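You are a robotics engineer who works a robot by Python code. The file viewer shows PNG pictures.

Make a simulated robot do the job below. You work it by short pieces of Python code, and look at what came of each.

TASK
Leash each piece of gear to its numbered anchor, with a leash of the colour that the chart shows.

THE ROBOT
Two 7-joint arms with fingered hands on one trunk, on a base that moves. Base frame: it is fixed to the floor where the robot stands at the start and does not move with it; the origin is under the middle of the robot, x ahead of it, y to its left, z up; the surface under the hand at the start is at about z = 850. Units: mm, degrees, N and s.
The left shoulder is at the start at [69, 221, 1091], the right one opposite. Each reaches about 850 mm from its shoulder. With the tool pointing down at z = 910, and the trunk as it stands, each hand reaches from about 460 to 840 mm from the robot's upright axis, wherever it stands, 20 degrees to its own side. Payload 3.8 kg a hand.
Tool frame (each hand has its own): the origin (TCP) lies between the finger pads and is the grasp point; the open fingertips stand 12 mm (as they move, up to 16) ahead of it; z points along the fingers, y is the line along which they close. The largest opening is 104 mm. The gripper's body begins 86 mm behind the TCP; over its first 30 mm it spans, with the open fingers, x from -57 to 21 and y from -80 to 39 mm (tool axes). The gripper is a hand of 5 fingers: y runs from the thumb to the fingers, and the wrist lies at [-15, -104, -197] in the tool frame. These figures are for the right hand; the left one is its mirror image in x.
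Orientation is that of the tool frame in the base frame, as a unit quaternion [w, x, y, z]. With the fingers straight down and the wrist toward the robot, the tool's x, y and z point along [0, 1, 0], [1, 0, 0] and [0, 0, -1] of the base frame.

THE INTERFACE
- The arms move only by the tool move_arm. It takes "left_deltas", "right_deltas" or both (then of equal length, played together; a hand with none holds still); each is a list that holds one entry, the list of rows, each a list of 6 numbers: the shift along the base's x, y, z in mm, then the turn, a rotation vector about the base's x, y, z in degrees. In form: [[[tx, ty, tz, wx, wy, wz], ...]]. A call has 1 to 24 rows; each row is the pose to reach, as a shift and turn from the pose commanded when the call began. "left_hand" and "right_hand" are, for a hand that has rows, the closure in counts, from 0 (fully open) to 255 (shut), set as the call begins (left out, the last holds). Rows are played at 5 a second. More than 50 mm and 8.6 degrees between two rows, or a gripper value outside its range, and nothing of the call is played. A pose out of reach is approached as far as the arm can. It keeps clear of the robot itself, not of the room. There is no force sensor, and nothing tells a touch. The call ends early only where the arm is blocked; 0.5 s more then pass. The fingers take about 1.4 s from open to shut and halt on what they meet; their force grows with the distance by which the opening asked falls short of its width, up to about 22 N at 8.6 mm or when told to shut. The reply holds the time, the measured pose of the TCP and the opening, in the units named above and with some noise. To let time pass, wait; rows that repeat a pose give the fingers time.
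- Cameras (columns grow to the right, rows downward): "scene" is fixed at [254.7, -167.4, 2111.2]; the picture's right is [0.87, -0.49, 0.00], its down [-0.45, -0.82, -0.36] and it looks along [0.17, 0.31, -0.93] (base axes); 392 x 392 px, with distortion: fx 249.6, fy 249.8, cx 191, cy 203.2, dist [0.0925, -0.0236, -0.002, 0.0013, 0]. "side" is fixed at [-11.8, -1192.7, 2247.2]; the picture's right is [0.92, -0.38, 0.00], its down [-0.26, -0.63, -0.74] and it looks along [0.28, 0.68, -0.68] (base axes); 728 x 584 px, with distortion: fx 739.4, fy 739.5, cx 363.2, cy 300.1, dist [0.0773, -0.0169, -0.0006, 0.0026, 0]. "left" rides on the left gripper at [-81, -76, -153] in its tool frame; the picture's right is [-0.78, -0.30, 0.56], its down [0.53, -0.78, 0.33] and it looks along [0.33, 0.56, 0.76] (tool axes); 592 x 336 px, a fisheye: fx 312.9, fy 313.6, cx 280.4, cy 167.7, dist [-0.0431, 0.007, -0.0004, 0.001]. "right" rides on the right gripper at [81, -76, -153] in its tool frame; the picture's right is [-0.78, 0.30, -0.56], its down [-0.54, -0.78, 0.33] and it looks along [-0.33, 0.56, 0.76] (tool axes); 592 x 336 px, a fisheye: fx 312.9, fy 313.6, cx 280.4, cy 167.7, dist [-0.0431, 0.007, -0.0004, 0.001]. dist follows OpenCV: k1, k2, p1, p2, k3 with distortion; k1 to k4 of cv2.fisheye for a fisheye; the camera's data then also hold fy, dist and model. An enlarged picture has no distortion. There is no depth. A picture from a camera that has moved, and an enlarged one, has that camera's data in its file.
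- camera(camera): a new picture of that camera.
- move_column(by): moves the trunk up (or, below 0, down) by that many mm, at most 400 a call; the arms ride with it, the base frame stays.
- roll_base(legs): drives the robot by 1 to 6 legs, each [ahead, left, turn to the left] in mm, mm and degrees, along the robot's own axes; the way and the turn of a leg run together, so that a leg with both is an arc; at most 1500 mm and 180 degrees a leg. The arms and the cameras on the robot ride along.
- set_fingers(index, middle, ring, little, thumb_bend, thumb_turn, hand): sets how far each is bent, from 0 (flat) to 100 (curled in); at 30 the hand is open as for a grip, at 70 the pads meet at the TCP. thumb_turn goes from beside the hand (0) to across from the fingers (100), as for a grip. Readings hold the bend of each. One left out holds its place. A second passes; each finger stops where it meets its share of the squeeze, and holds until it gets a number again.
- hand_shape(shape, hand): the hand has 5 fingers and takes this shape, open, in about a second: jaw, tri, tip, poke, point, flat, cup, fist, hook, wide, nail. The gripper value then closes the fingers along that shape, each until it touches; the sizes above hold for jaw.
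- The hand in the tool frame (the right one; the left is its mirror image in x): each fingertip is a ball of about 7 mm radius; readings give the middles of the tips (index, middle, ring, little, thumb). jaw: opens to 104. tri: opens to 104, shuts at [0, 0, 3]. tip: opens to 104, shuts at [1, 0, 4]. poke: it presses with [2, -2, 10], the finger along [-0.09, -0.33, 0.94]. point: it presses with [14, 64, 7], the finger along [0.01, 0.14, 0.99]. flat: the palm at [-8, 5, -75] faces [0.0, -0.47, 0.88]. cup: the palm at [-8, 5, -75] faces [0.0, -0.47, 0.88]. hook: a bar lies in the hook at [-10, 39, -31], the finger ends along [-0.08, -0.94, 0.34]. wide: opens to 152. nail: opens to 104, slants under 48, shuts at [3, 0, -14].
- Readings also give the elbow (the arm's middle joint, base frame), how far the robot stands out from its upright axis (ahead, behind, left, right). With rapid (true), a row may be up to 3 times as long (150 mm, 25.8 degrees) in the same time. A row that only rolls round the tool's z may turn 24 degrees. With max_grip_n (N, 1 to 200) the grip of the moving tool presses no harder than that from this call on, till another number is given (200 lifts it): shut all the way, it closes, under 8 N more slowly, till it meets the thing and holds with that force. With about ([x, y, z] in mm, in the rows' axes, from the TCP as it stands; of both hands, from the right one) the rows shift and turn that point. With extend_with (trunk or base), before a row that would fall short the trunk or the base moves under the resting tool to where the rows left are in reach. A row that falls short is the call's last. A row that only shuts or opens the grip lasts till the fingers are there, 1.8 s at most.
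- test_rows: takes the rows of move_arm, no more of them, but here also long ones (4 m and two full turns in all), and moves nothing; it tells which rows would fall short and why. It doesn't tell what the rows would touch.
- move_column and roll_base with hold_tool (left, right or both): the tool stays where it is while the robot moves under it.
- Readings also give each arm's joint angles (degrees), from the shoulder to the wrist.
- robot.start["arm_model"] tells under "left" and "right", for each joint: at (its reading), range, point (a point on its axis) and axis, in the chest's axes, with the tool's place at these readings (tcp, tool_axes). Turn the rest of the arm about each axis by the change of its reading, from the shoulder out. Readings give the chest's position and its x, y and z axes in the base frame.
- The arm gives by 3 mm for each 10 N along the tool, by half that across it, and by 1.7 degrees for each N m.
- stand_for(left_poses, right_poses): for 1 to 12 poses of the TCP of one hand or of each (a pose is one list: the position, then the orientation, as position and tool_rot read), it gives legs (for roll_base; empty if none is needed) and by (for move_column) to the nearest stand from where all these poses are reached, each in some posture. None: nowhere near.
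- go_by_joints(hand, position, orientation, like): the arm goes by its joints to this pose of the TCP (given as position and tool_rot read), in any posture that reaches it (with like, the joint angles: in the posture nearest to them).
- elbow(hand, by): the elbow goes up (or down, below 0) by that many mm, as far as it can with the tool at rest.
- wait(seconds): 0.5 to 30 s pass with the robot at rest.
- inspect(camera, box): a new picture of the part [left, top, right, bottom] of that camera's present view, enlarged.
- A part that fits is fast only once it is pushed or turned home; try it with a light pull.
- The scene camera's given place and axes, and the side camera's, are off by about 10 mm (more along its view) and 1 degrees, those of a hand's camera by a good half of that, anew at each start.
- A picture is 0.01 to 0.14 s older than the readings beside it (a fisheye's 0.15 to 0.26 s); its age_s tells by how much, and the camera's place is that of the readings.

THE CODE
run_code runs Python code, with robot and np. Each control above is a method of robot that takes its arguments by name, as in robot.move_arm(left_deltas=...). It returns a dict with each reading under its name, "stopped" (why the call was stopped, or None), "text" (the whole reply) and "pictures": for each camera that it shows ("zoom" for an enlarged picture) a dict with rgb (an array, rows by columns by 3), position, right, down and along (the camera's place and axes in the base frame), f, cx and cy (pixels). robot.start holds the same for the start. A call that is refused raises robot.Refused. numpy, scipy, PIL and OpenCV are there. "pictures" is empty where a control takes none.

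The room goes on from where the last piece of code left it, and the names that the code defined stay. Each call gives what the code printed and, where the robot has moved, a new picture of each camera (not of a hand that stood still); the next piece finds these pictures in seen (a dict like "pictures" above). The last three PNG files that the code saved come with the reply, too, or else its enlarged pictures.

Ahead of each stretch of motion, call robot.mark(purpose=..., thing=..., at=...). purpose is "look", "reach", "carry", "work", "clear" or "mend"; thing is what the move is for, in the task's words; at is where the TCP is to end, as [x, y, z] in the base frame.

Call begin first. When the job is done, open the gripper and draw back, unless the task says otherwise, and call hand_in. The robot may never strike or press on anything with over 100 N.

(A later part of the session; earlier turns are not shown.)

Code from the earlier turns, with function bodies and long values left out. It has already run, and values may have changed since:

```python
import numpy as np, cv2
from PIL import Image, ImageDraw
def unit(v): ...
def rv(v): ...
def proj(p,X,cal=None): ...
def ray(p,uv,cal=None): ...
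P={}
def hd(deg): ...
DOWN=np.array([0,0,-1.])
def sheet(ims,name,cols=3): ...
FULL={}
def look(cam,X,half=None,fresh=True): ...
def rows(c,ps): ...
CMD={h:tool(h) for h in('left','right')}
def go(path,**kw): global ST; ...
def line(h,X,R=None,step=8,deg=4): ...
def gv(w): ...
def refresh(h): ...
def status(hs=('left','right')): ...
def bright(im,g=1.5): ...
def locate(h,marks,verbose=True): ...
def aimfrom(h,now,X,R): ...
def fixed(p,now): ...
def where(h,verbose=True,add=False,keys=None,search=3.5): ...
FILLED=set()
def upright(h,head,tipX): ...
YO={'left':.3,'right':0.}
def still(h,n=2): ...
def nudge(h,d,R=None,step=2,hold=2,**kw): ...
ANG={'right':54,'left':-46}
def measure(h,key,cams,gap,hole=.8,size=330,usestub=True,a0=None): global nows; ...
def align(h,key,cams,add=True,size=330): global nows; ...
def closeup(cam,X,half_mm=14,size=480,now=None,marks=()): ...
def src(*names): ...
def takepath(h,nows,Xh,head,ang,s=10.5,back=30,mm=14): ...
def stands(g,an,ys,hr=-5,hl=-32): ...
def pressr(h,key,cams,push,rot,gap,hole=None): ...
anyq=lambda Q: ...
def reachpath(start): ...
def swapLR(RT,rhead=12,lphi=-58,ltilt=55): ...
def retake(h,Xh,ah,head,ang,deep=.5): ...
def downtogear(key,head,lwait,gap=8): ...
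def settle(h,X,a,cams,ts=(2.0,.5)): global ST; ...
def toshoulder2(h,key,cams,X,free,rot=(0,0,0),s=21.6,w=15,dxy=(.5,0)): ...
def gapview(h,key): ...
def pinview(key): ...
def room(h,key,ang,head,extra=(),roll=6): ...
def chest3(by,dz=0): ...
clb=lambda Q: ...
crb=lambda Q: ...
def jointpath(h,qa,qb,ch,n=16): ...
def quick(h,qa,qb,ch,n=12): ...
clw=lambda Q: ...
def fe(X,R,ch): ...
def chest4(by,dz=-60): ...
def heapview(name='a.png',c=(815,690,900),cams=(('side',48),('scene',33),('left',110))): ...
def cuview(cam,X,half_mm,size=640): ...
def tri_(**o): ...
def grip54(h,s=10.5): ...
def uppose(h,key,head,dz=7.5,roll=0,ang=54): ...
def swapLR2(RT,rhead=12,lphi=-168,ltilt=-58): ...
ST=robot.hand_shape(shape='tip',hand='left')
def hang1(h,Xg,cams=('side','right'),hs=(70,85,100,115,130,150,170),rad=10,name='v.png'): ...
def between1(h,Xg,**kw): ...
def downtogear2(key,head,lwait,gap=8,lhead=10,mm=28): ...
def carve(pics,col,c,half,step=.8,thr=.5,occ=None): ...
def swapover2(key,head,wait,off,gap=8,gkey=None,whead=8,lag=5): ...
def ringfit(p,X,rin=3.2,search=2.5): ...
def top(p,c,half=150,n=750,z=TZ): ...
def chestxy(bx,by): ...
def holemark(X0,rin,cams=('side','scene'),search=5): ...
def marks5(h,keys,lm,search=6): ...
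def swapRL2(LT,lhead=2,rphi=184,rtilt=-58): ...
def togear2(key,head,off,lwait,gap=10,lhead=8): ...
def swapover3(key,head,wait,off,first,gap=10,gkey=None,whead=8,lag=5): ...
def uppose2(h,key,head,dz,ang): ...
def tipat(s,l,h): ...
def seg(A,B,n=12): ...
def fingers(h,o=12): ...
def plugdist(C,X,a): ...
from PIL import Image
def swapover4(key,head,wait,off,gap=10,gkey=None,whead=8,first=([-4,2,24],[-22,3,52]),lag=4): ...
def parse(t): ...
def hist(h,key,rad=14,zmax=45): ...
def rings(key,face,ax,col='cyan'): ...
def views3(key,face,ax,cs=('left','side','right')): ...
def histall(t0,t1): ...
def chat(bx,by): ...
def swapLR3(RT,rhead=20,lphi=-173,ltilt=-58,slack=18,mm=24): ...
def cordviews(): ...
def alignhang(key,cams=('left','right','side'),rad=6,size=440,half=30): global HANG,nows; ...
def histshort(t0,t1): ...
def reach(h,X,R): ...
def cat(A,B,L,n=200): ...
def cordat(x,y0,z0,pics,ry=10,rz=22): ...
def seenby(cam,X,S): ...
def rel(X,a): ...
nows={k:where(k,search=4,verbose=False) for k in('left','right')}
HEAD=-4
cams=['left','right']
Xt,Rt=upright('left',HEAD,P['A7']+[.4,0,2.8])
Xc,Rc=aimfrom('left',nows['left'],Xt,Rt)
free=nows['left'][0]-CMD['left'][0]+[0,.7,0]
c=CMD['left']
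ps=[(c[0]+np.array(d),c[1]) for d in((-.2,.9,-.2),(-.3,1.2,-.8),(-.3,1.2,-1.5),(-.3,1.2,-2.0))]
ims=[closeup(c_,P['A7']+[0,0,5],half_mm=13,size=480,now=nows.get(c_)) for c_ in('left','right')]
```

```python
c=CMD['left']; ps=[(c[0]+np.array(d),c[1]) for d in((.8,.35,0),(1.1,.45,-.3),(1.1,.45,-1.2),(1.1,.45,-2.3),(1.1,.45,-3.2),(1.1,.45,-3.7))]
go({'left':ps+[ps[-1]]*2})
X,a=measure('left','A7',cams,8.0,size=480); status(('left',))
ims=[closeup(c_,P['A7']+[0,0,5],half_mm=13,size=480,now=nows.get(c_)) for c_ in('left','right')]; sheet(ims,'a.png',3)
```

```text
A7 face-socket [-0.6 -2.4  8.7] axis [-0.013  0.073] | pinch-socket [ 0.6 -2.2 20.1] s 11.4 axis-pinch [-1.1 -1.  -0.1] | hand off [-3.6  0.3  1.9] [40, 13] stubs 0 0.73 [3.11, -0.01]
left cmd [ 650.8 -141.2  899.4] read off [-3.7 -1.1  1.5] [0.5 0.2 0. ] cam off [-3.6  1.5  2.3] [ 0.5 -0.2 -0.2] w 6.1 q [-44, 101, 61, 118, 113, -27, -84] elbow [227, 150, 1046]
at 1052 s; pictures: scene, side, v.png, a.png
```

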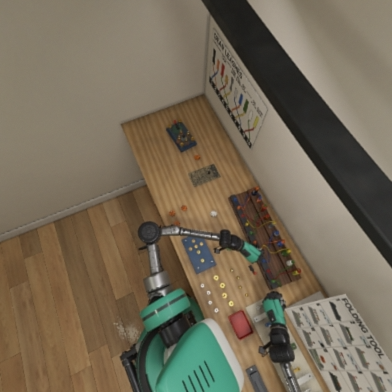

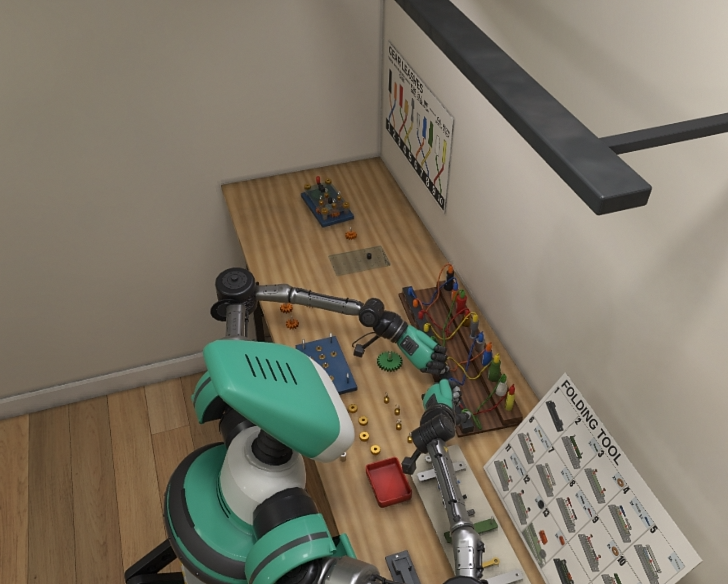

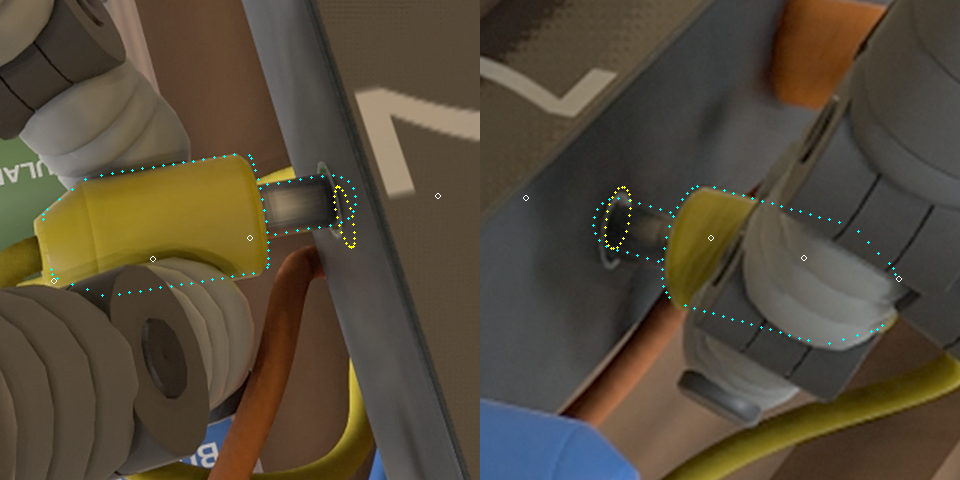

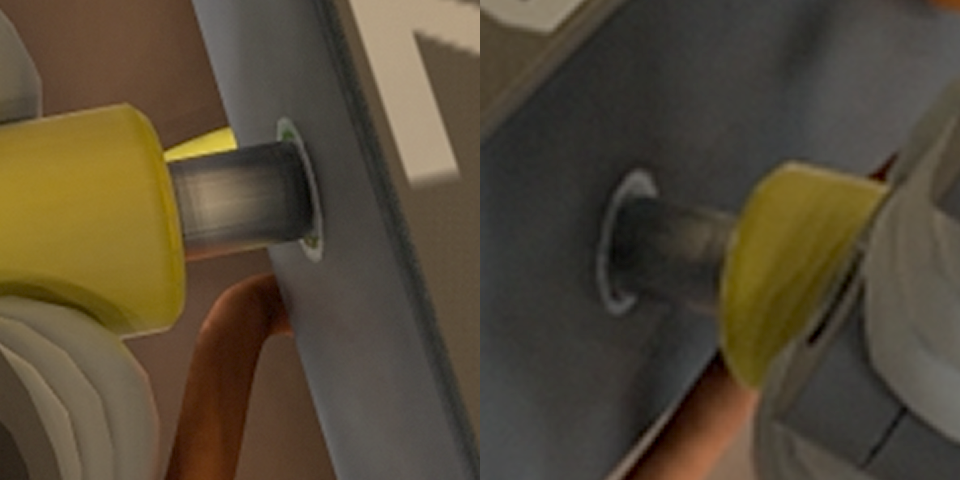

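```python
print(FILLED, P['A7'], CMD['left'][0], free, YO)
nows={k:where(k,search=5) for k in('left','right')}
T,R=nows['left']; print(R.round(3), (T-CMD['left'][0]).round(1), 'pinch',(T+R@[0,1.3*.6,3.3]-P['A7']).round(1))
print(CMD['left'][1].round(3))
views3('A7',P['A7']+[0,0,7.8],DOWN,cs=('left','side','right'))
print(ST['left_fingertips'],ST['left_grip_width'])
```

```text
{'G1', 'A5', 'G4', 'A10', 'A3', 'G7', 'A8', 'G10', 'A2', 'A6', 'A9', 'G5', 'A4', 'G2', 'G6', 'G9', 'G3', 'A1', 'G8'} [ 649.12246475 -139.74104645  879.23292914] [ 650.81822752 -141.21963626  899.39724974] [-1.87943938  3.21857946 -0.28797232] {'left': 1.5, 'right': 1.3}
left located: off command [-3.6  0.3  1.9] [ 0.53 -0.03 -0.08] | camera place moved by [-0.07 -1.18 -0.35 -0.    0.14  0.08] | marks 0 []
right located: off command [-0.7 -1.3  4.9] [-0.59  0.06 -0.88] | camera place moved by [ 0.01 -0.45 -0.38 -0.08 -0.07 -0.1 ] | marks 0 []
[[ 0.613 -0.039  0.789]
 [ 0.006 -0.999 -0.054]
 [ 0.79   0.038 -0.612]] [-3.6  0.3  1.9] pinch [ 0.6 -2.1 20.1]
[[ 0.614 -0.037  0.789]
 [ 0.014 -0.998 -0.058]
 [ 0.789  0.047 -0.612]]
[[0.1, 10.4, 3.9], [8.7, -1.4, -59.6], [24.9, -4.2, -66.3], [36.6, -4.4, -70.7], [0.2, -10.9, 3.1]] 6.1
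at 1052 s; pictures: a.png
```

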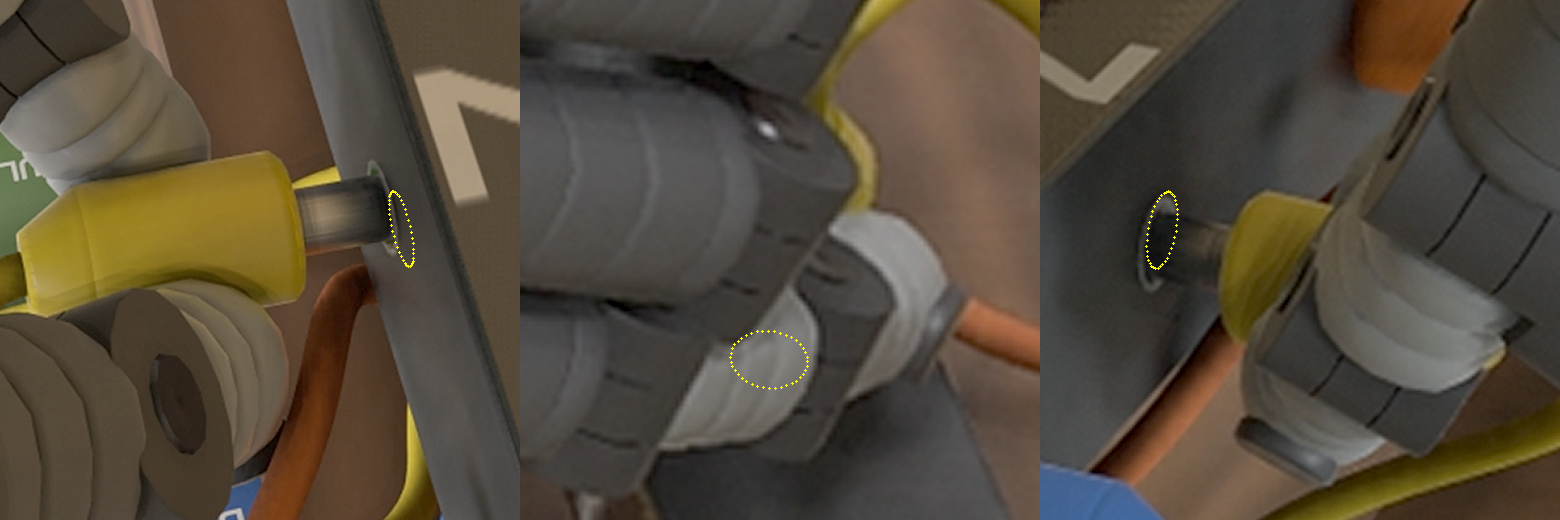

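```python
X7=P['A7']+[10,0,0]
PL={k:look(k,X7) for k in('left','right')}
ims=[]
for k in('left','right'):
    p=PL[k]; print(k,p['rgb'].shape,p['f'])
    im=bright(Image.fromarray(p['rgb'])).resize((800,800),Image.BICUBIC); ims.append(im)
sheet(ims,'a.png',2)
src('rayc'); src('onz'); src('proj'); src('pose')
```

```text
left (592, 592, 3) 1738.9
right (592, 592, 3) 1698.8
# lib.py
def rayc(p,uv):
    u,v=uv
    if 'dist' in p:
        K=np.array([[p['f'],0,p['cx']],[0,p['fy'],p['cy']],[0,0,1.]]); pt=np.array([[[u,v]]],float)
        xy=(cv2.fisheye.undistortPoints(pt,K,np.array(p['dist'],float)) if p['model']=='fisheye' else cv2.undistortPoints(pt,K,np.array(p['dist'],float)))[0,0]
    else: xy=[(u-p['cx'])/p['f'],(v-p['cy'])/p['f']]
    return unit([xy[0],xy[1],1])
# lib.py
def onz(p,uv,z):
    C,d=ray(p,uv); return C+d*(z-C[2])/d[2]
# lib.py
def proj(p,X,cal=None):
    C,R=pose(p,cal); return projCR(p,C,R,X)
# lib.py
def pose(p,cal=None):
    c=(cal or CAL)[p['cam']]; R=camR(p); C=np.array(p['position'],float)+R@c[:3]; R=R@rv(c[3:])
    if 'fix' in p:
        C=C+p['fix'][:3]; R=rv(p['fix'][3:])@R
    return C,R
at 1052 s; pictures: a.png
```

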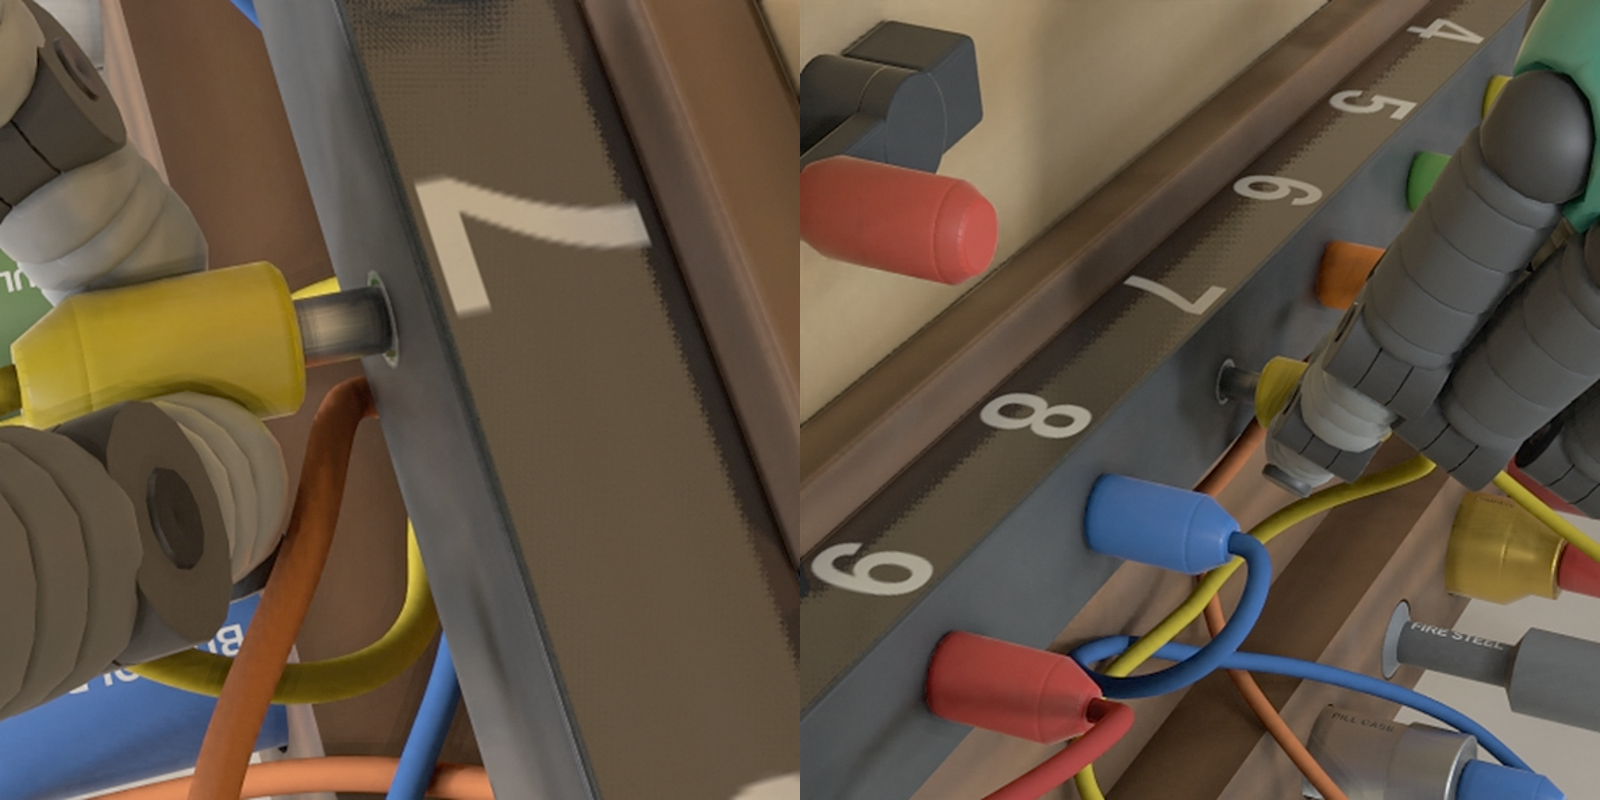

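```python
k8=592/800
def uvp(u,v): return np.array([(u+.5)*k8-.5,(v+.5)*k8-.5])
ringuv=dict(left=uvp(384,319),right=uvp(425,381))
now7={}
for k in('left','right'):
    refresh(k); PL[k]=look(k,X7,fresh=False)
    now7[k]=locate(k,[(P['A7'],PL[k],ringuv[k],.15,'A7')])
PF={k:fixed(PL[k],now7[k]) for k in PL}
cor=[((415,182),(403,316)),((458,316),(426,286)),((636,206),(325,285)),((650,244),(334,276))]
Q7=[]
for a,b in cor:
    A=np.zeros((3,3)); B=np.zeros(3); rs=[ray(PF['left'],uvp(*a)),ray(PF['right'],uvp(*b))]
    for C,d in rs: M=np.eye(3)-np.outer(d,d); A+=M; B+=M@C
    X=np.linalg.solve(A,B); Q7.append(X); print((X-P['A7']).round(1),[round(np.linalg.norm(np.cross(X-C,d)),2) for C,d in rs])
Q7=np.array(Q7); c7=Q7.mean(0); n7=np.linalg.svd(Q7-c7)[2][2]; print(c7-P['A7'],n7)
T,R=now7['left']; print('pinch',(T+R@[0,1.3*.6,3.3]-P['A7']).round(1))
```

```text
left located: off command [-3.   2.1  1. ] [ 0.55 -0.04 -0.08] | camera place moved by [ 0.61  0.56 -1.29  0.02  0.13  0.08] | marks 1 [0.07]
right located: off command [-1.3 -0.9  5. ] [-0.55  0.1  -0.78] | camera place moved by [-0.55  0.01 -0.34 -0.04 -0.03 -0.  ] | marks 1 [0.02]
[-14.6  -3.   -1.7] [np.float64(0.29), np.float64(0.29)]
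[-13.2   8.1  -2. ] [np.float64(0.17), np.float64(0.17)]
[-13.5   2.4 -18.1] [np.float64(0.08), np.float64(0.08)]
[-13.2   5.7 -18. ] [np.float64(0.07), np.float64(0.07)]
[-13.63772739   3.27047798  -9.96637786] [ 0.99273148 -0.11786373  0.02433837]
pinch [ 1.3 -0.4 19.2]
at 1052 s; pictures: 7897_zoom.png, 7900_zoom.png
```

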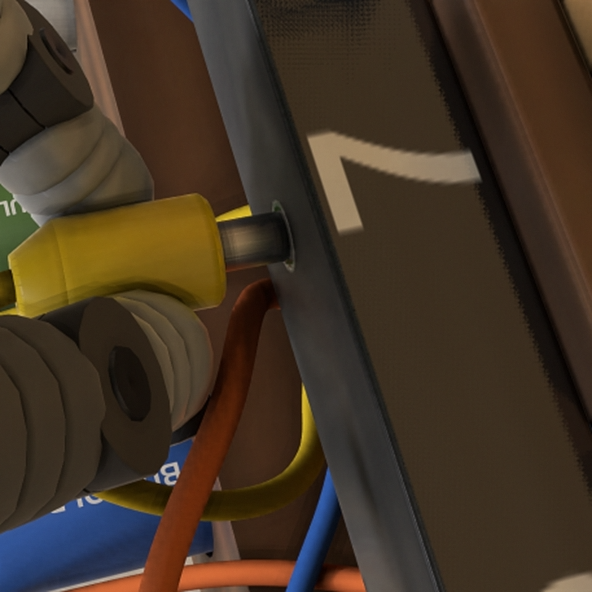

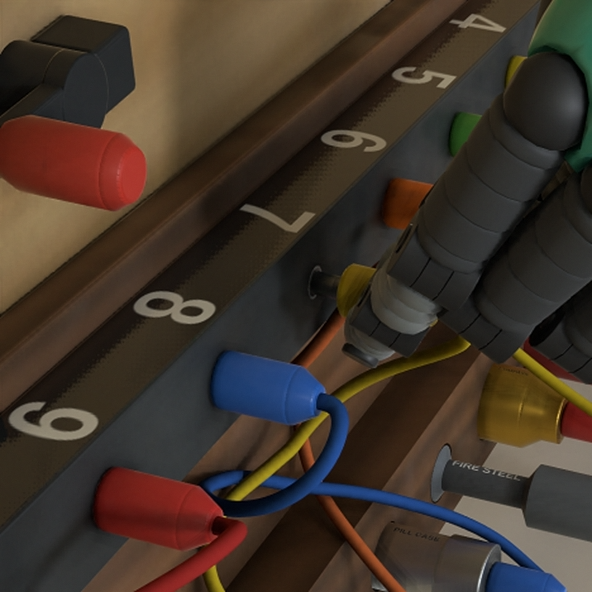

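```python
open('lib40.py','w').write('''
n7v=unit([n7[0],n7[1],0]); e7a=np.cross([0,0,1],n7v); e7b=np.array([0,0,1.])
def rect7(p,ha,hb,res=.1):
    a=np.arange(-ha,ha+1e-6,res); b=np.arange(-hb,hb+1e-6,res); A,B=np.meshgrid(a,b)
    X=c7+A[...,None]*e7a+B[...,None]*e7b; uv=proj(p,X.reshape(-1,3)).reshape(*A.shape,2).astype('float32')
    return cv2.remap(cv2.cvtColor(np.asarray(p['rgb']).astype('uint8'),cv2.COLOR_RGB2GRAY),uv[...,0],uv[...,1],cv2.INTER_CUBIC)
TM7={k:rect7(PF[k],9,9.5) for k in PF}
def mark7(k):
    p=look(k,c7,fresh=False)
    if p is None: return []
    im=rect7(p,15,15.5); r=cv2.matchTemplate(im,TM7[k],cv2.TM_CCOEFF_NORMED); _,s,_,(u,v)=cv2.minMaxLoc(r)
    X=c7+(u-60)*.1*e7a+(v-60)*.1*e7b
    if s<.7: print(k,'digit not seen',round(s,2)); return []
    return [(c7,p,proj(p,X),.15,'d7')]
def where(h,verbose=True,add=False,keys=None,search=3.5):
    refresh(h); return locate(h,mark7(h),verbose)
''')
exec(open('lib40.py').read())
nows={k:where(k) for k in('left','right')}
YO['left']=1.3
X,a=measure('left','A7',cams,7.8,size=520)
```

```text
left located: off command [-3.  2.  1.] [ 0.56 -0.05 -0.1 ] | camera place moved by [ 0.56  0.5  -1.24  0.03  0.12  0.07] | marks 1 [0.07]
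right located: off command [-1.3 -0.9  5. ] [-0.55  0.11 -0.79] | camera place moved by [-0.55 -0.01 -0.31 -0.03 -0.03 -0.01] | marks 1 [0.02]
A7 face-socket [-0.4 -0.6  8.2] axis [-0.001  0.028] | pinch-socket [ 1.3 -0.4 19.2] s 11.0 axis-pinch [-1.6 -0.5 -0. ] | hand off [-3.  2.  1.] [42, 12] stubs 0 0.61 [0.5, 0.02]
at 1052 s; pictures: v.png
```

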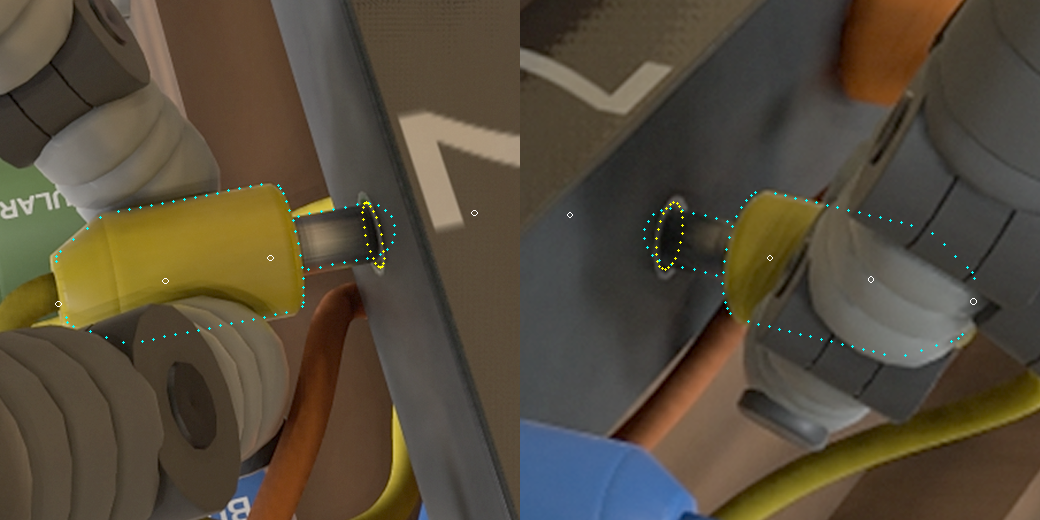

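```python
robot.mark(purpose='work',thing='yellow leash plug into anchor 7',at=(P['A7']+[0,0,20]).tolist())
X,a=toshoulder2('left','A7',cams,P['A7']+[0,0,8.0],[-2.3,2.8,-.1],rot=-hd(HEAD)*6.0,s=20.7,dxy=(.3,-.2))
print(ST['left_fingertips'][::4],ST['left_grip_width'])
```

```text
up [-1.7 -0.6  9.8]
A7 face-socket [ 0.1 -0.2  8.2] axis [0.006 0.006] | pinch-socket [-0.2  0.1 28.1] s 19.9 axis-pinch [ 0.2 -0.4 -0. ] | hand off [-2.8  3.1 -0.6] [55, 39] stubs 0 0.62 [-1.71, 0.02]
[[-0.4, 14.3, 4.3], [0.3, -16.4, 3.3]] 14.4
at 1055 s; pictures: scene, left, side, v.png
```

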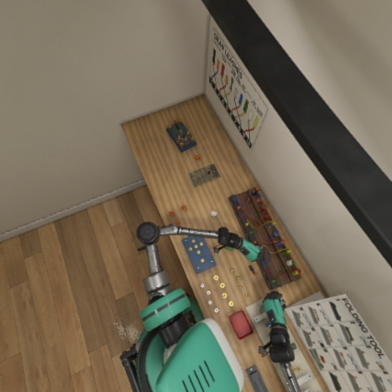

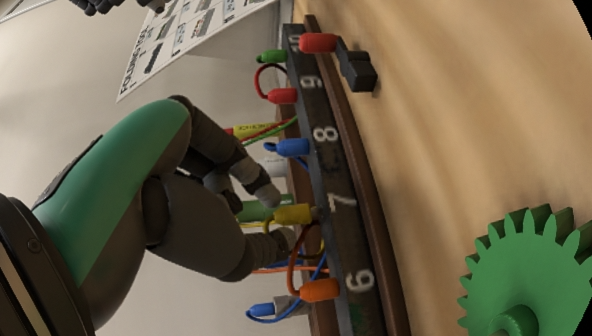

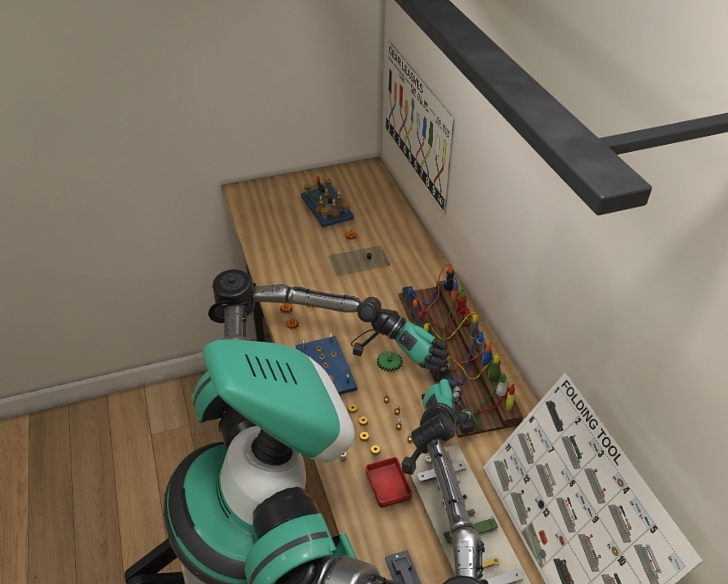

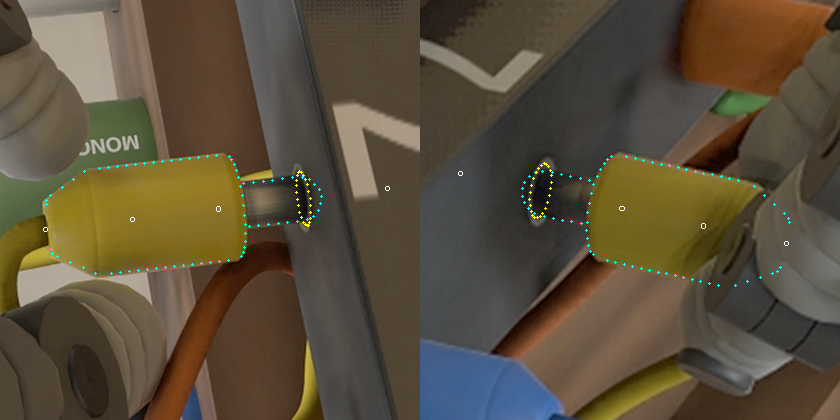

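```python
X1=CMD['left'][0]+[.3,-.3,.9]; R1=CMD['left'][1]
go({'left':[(X1,R1)]*4},left_hand=255,max_grip_n=10); C0=CMD['left'][0].copy()
X,a=measure('left','A7',cams,8.0,size=520); print(ST['left_fingertips'][::4],ST['left_grip_width'])
```

```text
A7 face-socket [ 0.2 -0.3  8.1] axis [ 0.017 -0.001] | pinch-socket [ 0.4 -1.3 29.5] s 21.4 axis-pinch [-0.6  1.  -0. ] | hand off [-2.5  2.  -0.2] [47, 40] stubs 0 0.66 [-0.68, 0.03]
[[-0.6, 7.5, 4.0], [1.1, -9.9, 3.5]] 0.1
at 1056 s; pictures: scene, left, side, v.png
```

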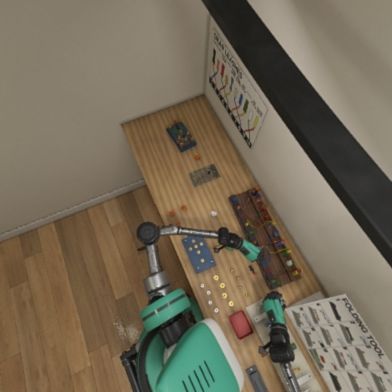

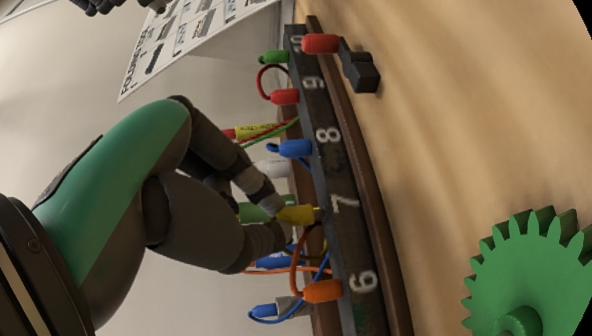

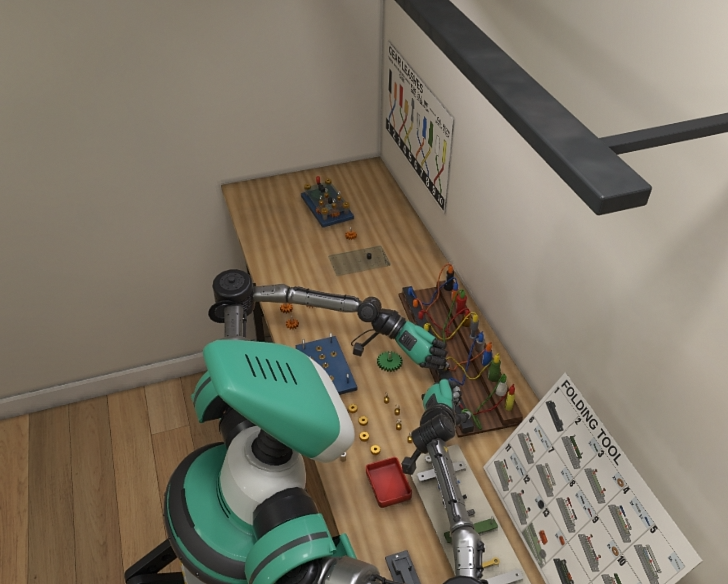

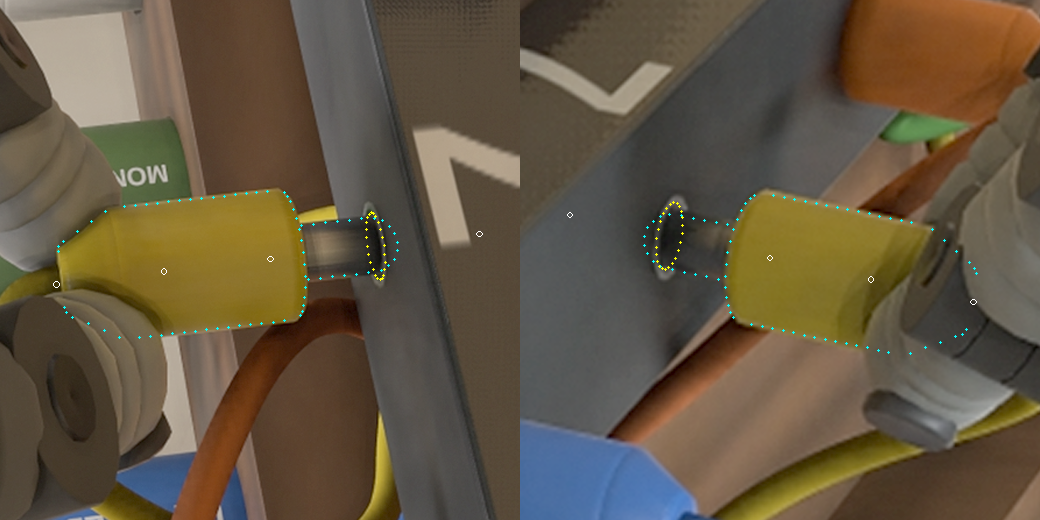

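```python
X,a=pressr('left','A7',cams,(.5,.8,-7.5),(0,0,0),6.0)
```

```text
A7 face-socket [ 0.7 -0.5  5.5] axis [0.024 0.001] | pinch-socket [ 0.1 -0.8 26.5] s 21.1 axis-pinch [0.2 0.2 0. ] | hand off [-3.3  1.7  4.3] [45, 39] stubs 0 0.69 [0.1, -0.02]
[[-0.6, 7.5, 4.0], [2.1, -8.6, 3.0]] 0.1 [ 0.5  0.8 -7.5]
at 1057 s; pictures: scene, left, side, v.png
```

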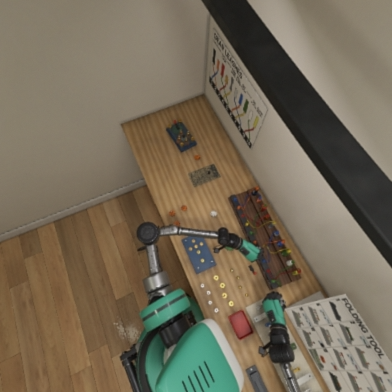

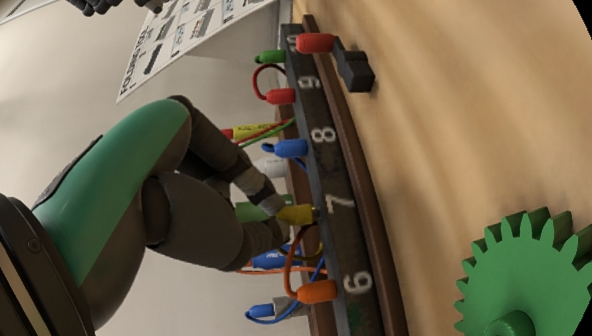

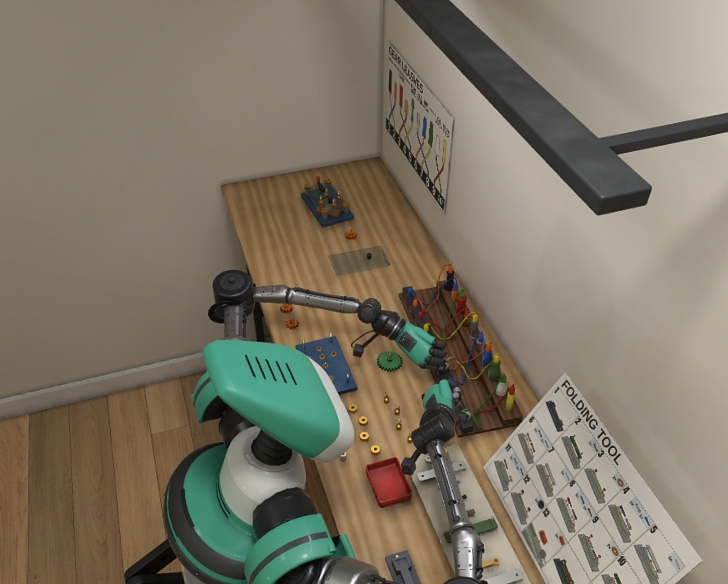

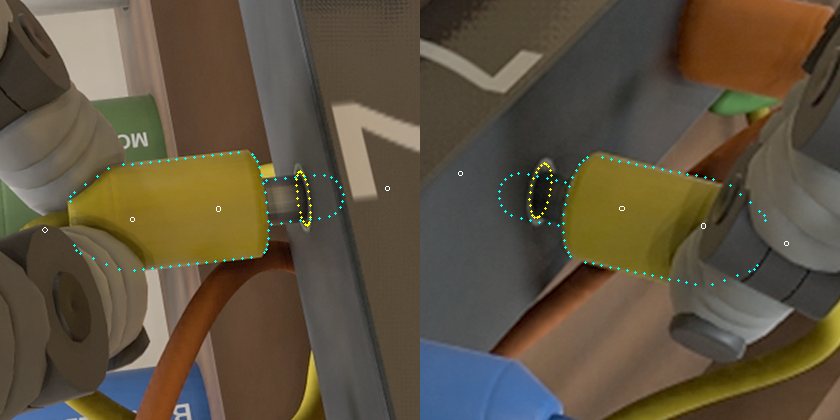

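```python
X,a=pressr('left','A7',cams,(0,.6,-6.0),(0,0,0),1.0)
```

```text
A7 face-socket [ 0.  -0.2  0.9] axis [-0.011  0.039] | pinch-socket [-0.8 -0.6 21.5] s 20.6 axis-pinch [ 1.  -0.5 -0. ] | hand off [-4.2  1.3  5.3] [45, 37] stubs 0 0.6 [-0.86, 0.01]
[[-0.6, 7.5, 4.0], [2.3, -7.7, 3.1]] 0.1 [  0.5   1.4 -13.5]
at 1059 s; pictures: scene, left, side, v.png
```

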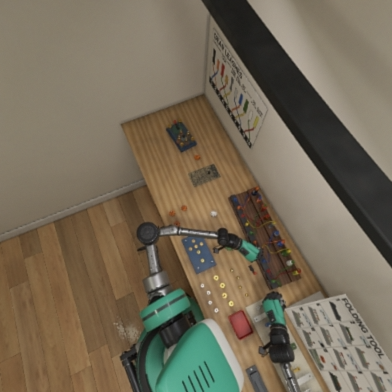

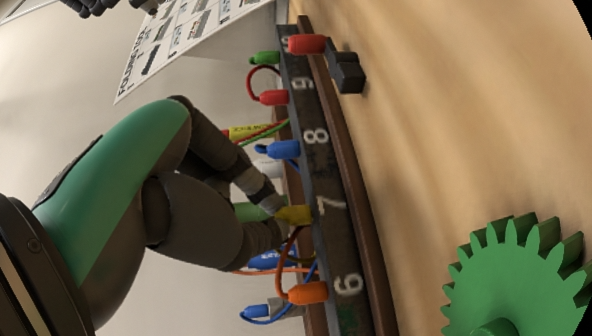

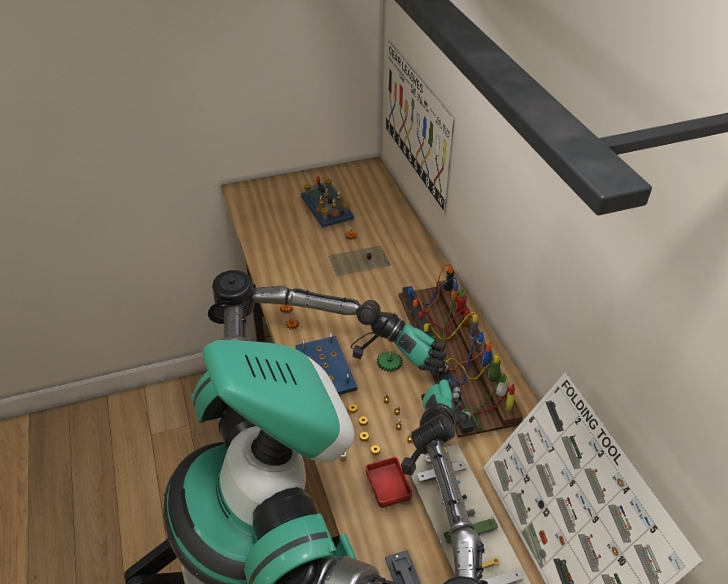

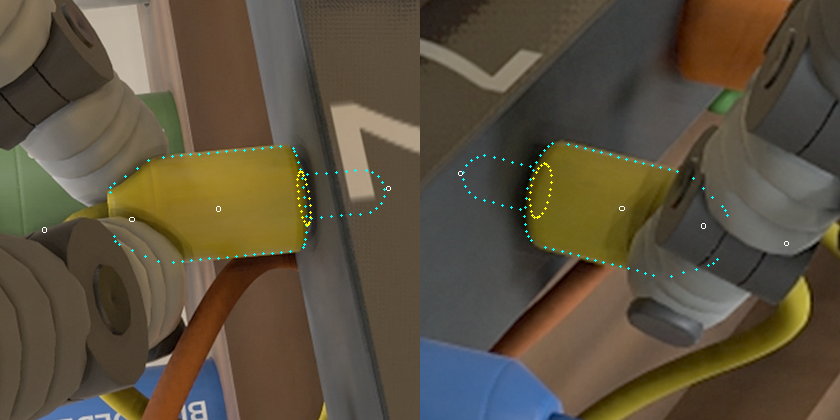

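```python
X0,R0=CMD['left']; A=X0+[.4,.6,-1.9]
ps=[(A,R0)]*3+[(A+np.array([-.4,-.8,8.2])*t,R0) for t in(.35,.75,1)]
go({'left':ps}); robot.mark(purpose='clear',thing='yellow leash plug',at=(CMD['left'][0]+[-25,0,40]).tolist())
go({'left':still('left',1)},left_hand=gv(17),max_grip_n=6)
FILLED.add('A7')
X,a=measure('left','A7',cams,.4,hole=1.5,size=520)
```

```text
A7 face-socket [ 0.3 -0.   0.4] axis [ 0.034 -0.034] | pinch-socket [-0.2  2.4 23.2] s 22.9 axis-pinch [-0.3 -1.7  0. ] | hand off [-3.6  4.5  0.7] [55, 42] stubs 0 0.62 [-1.6, -0.02]
at 1061 s; pictures: scene, left, side, v.png
```

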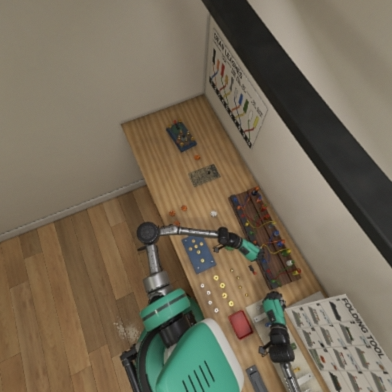

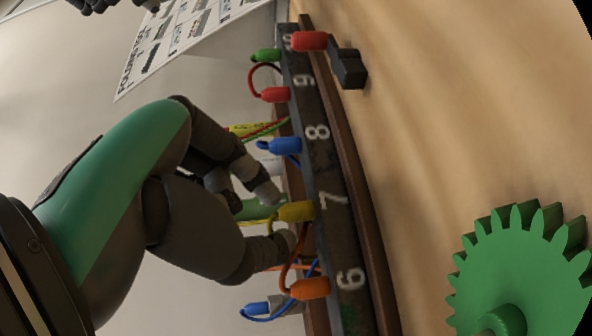

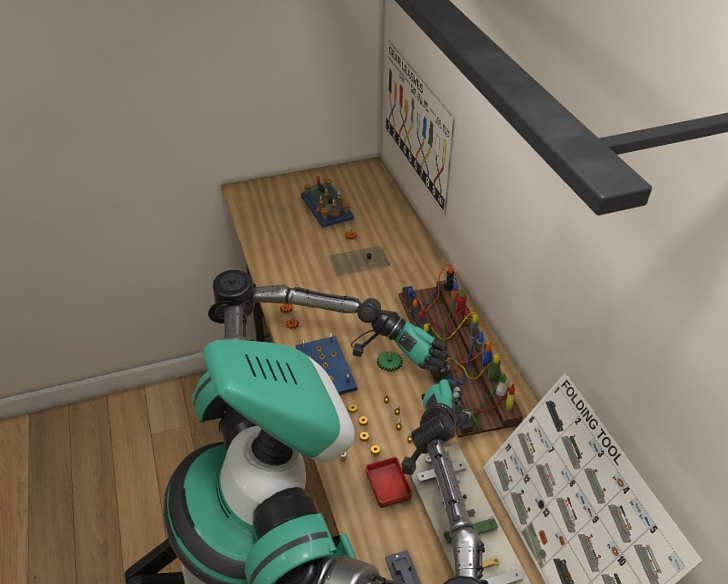

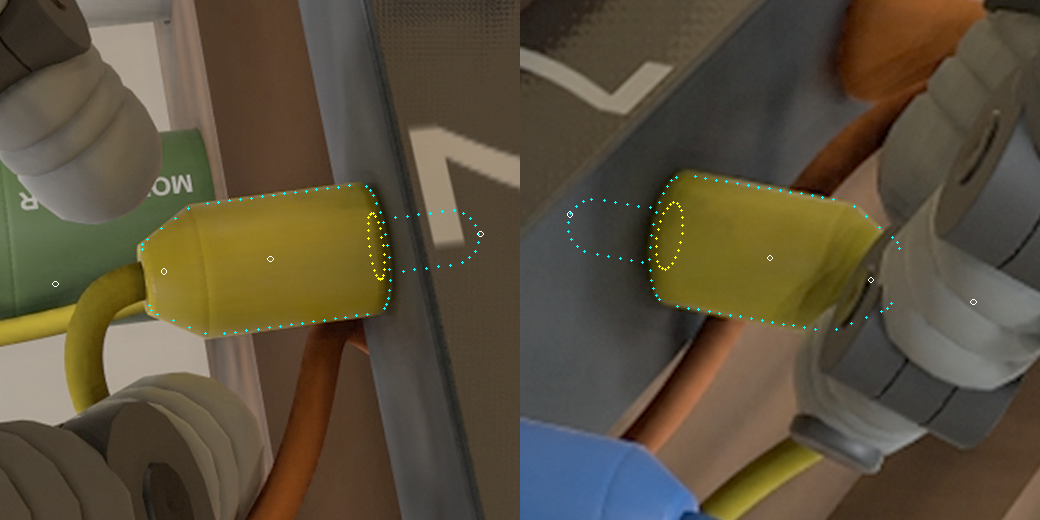

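```python
X0,R0=CMD['left']
Rend=rv(hd(HEAD)*8.7)@R0
Xe=X0+[-85,55,115]
robot.mark(purpose='clear',thing='yellow leash plug',at=Xe.tolist())
p1=[(X0+np.array(d,float),R0) for d in([-.5,0,4],[-2,0,12],[-5,1,24],[-10,3,40],[-18,7,57])]
Xm=p1[-1][0]
p2=[(Xm+(Xe-Xm)*np.array([t,t,1-(1-t)**1.5]),rv(hd(HEAD)*8.7*t)@R0) for t in(.16,.36,.58,.78,.93,1)]
r=robot.test_rows(left_deltas=rows(CMD['left'],p1+p2)); print(r['text'][:300])
```

```text
every row is in reach
left fingertips at the last pose, as now bent (base frame): [[564.0, -101.0, 1016.0], [530.0, -82.0, 1056.0], [534.0, -78.0, 1073.0], [536.0, -77.0, 1087.0], [564.0, -69.0, 1019.0]]
at 1061 s; pictures: scene, side
```

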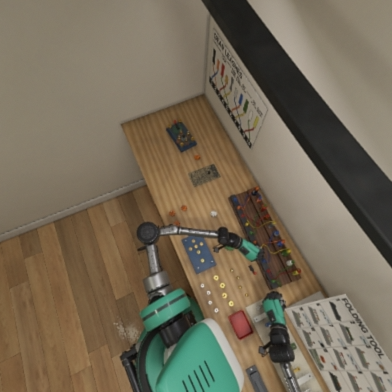

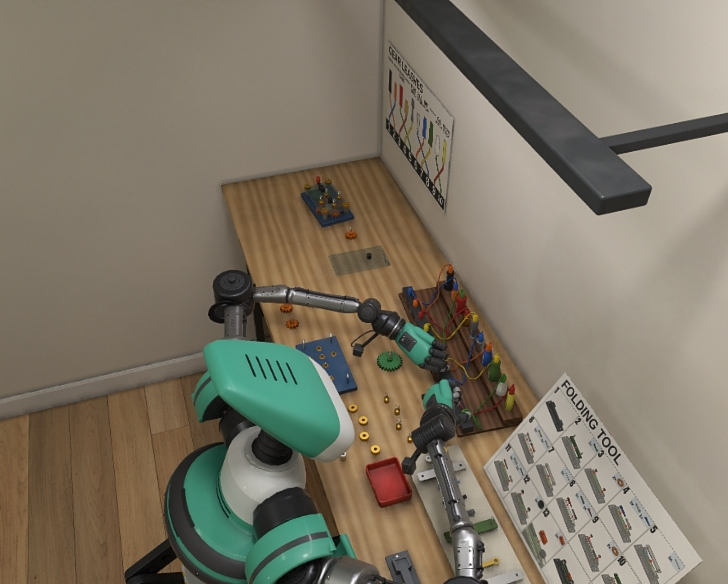

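```python
ims=[]
for c in('left','right'):
    for k in('A6','A7','A8','A9','A10'):
        im=closeup(c,P[k]+[0,0,9],half_mm=19,size=320,now=nows.get(c))
        if im is None: im=Image.new('RGB',(320,320))
        ImageDraw.Draw(im).text((4,4),c+' '+k,fill='white'); ims.append(im)
sheet(ims,'a.png',5)
```

```text
at 1061 s; pictures: a.png
```

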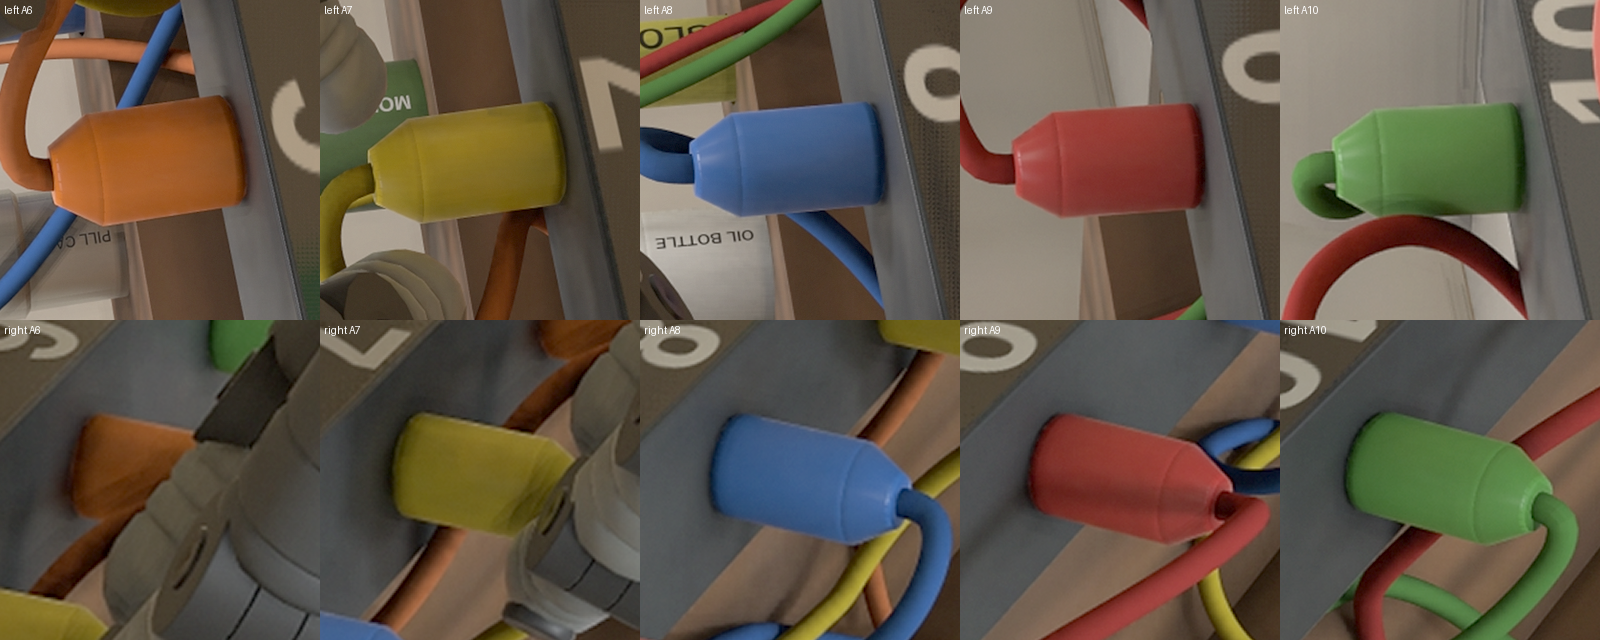

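```python
robot.mark(purpose='clear',thing='yellow leash plug',at=Xe.tolist())
ok=go({'left':p1})
if ok: go({'left':p2},left_hand=0)
print(ST['left_grip_width'],CMD['left'][0].round(1),CMD['right'][0].round(1))
FULL.pop('side',None)
p=robot.inspect(camera='side',box=[380,250,560,440])['pictures']['zoom']; bright(Image.fromarray(p['rgb'])).resize((1000,int(1000*p['rgb'].shape[0]/p['rgb'].shape[1])),Image.BICUBIC).save('a.png')
```

```text
91.2 [ 565.   -85.7 1018.6] [ 579.1 -337.7  990.2]
at 1065 s; pictures: scene, left, side, a.png
```

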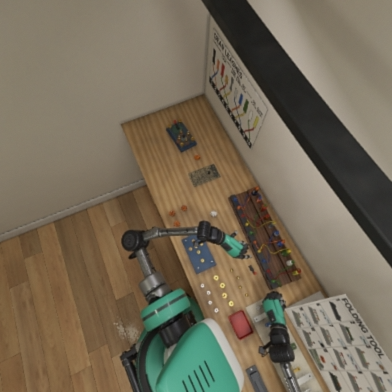

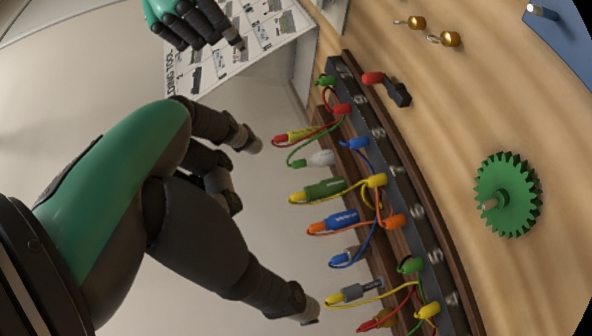

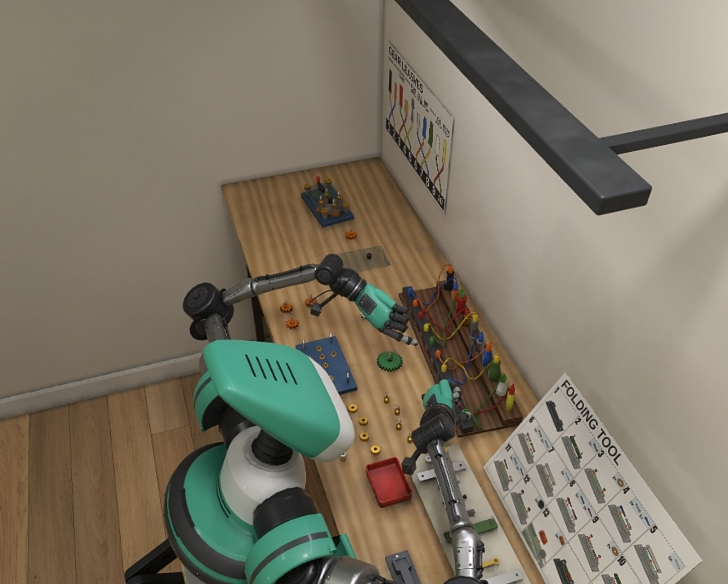

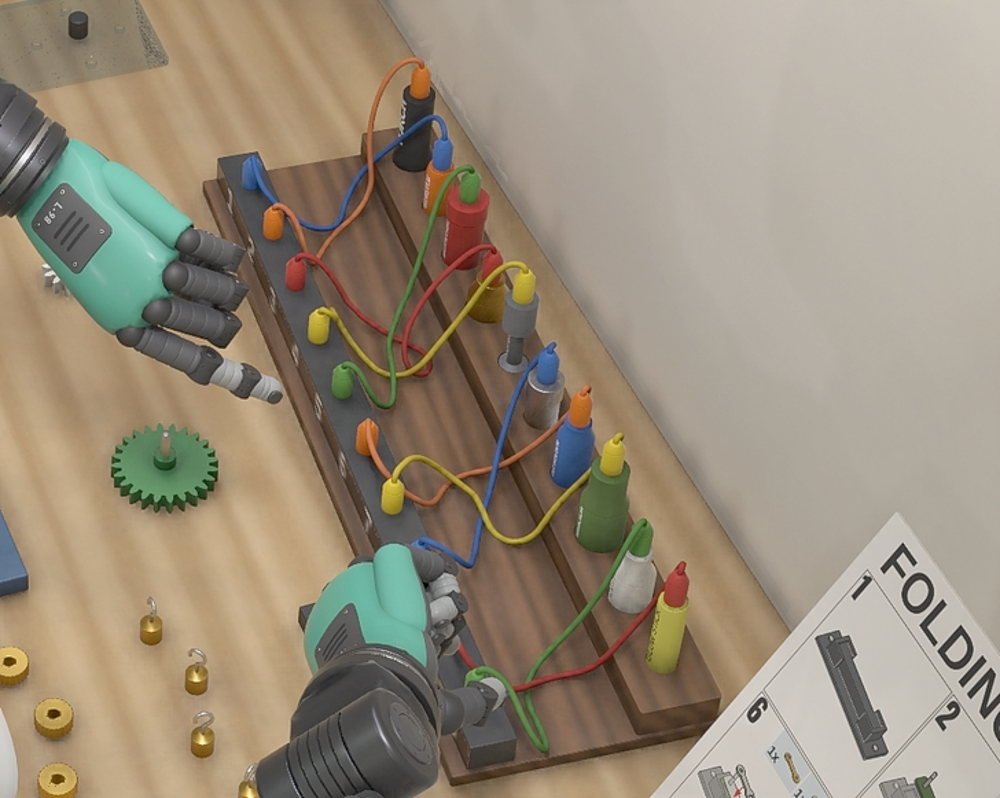

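```python
p=robot.inspect(camera='side',box=[370,40,470,215])['pictures']['zoom']; a=Image.fromarray(p['rgb']); print(a.size)
p2_=robot.inspect(camera='side',box=[375,50,465,140])['pictures']['zoom']
p3_=robot.inspect(camera='side',box=[375,110,465,200])['pictures']['zoom']
sheet([bright(Image.fromarray(q['rgb'])).resize((780,780),Image.BICUBIC) for q in(p2_,p3_)],'c.png',2)
ims=[]
for ks in([f'G{i}' for i in range(1,11)],[f'A{i}' for i in range(1,11)]):
    for k in ks:
        im=closeup('side',P[k]+[0,0,6],half_mm=24,size=310)
        ImageDraw.Draw(im).text((4,4),k,fill='white'); ims.append(im)
sheet(ims,'a.png',5)
ims=[]
for c in('left','right'):
    for k in [f'G{i}' for i in range(1,11)]:
        try: im=closeup(c,P[k]+[0,0,6],half_mm=22,size=310)
        except Exception as e: im=None
        if im is None: im=Image.new('RGB',(310,310))
        ImageDraw.Draw(im).text((4,4),c+' '+k,fill='white'); ims.append(im)
sheet(ims,'b.png',5)
```

```text
(728, 581)
at 1083 s; pictures: c.png, a.png, b.png
```

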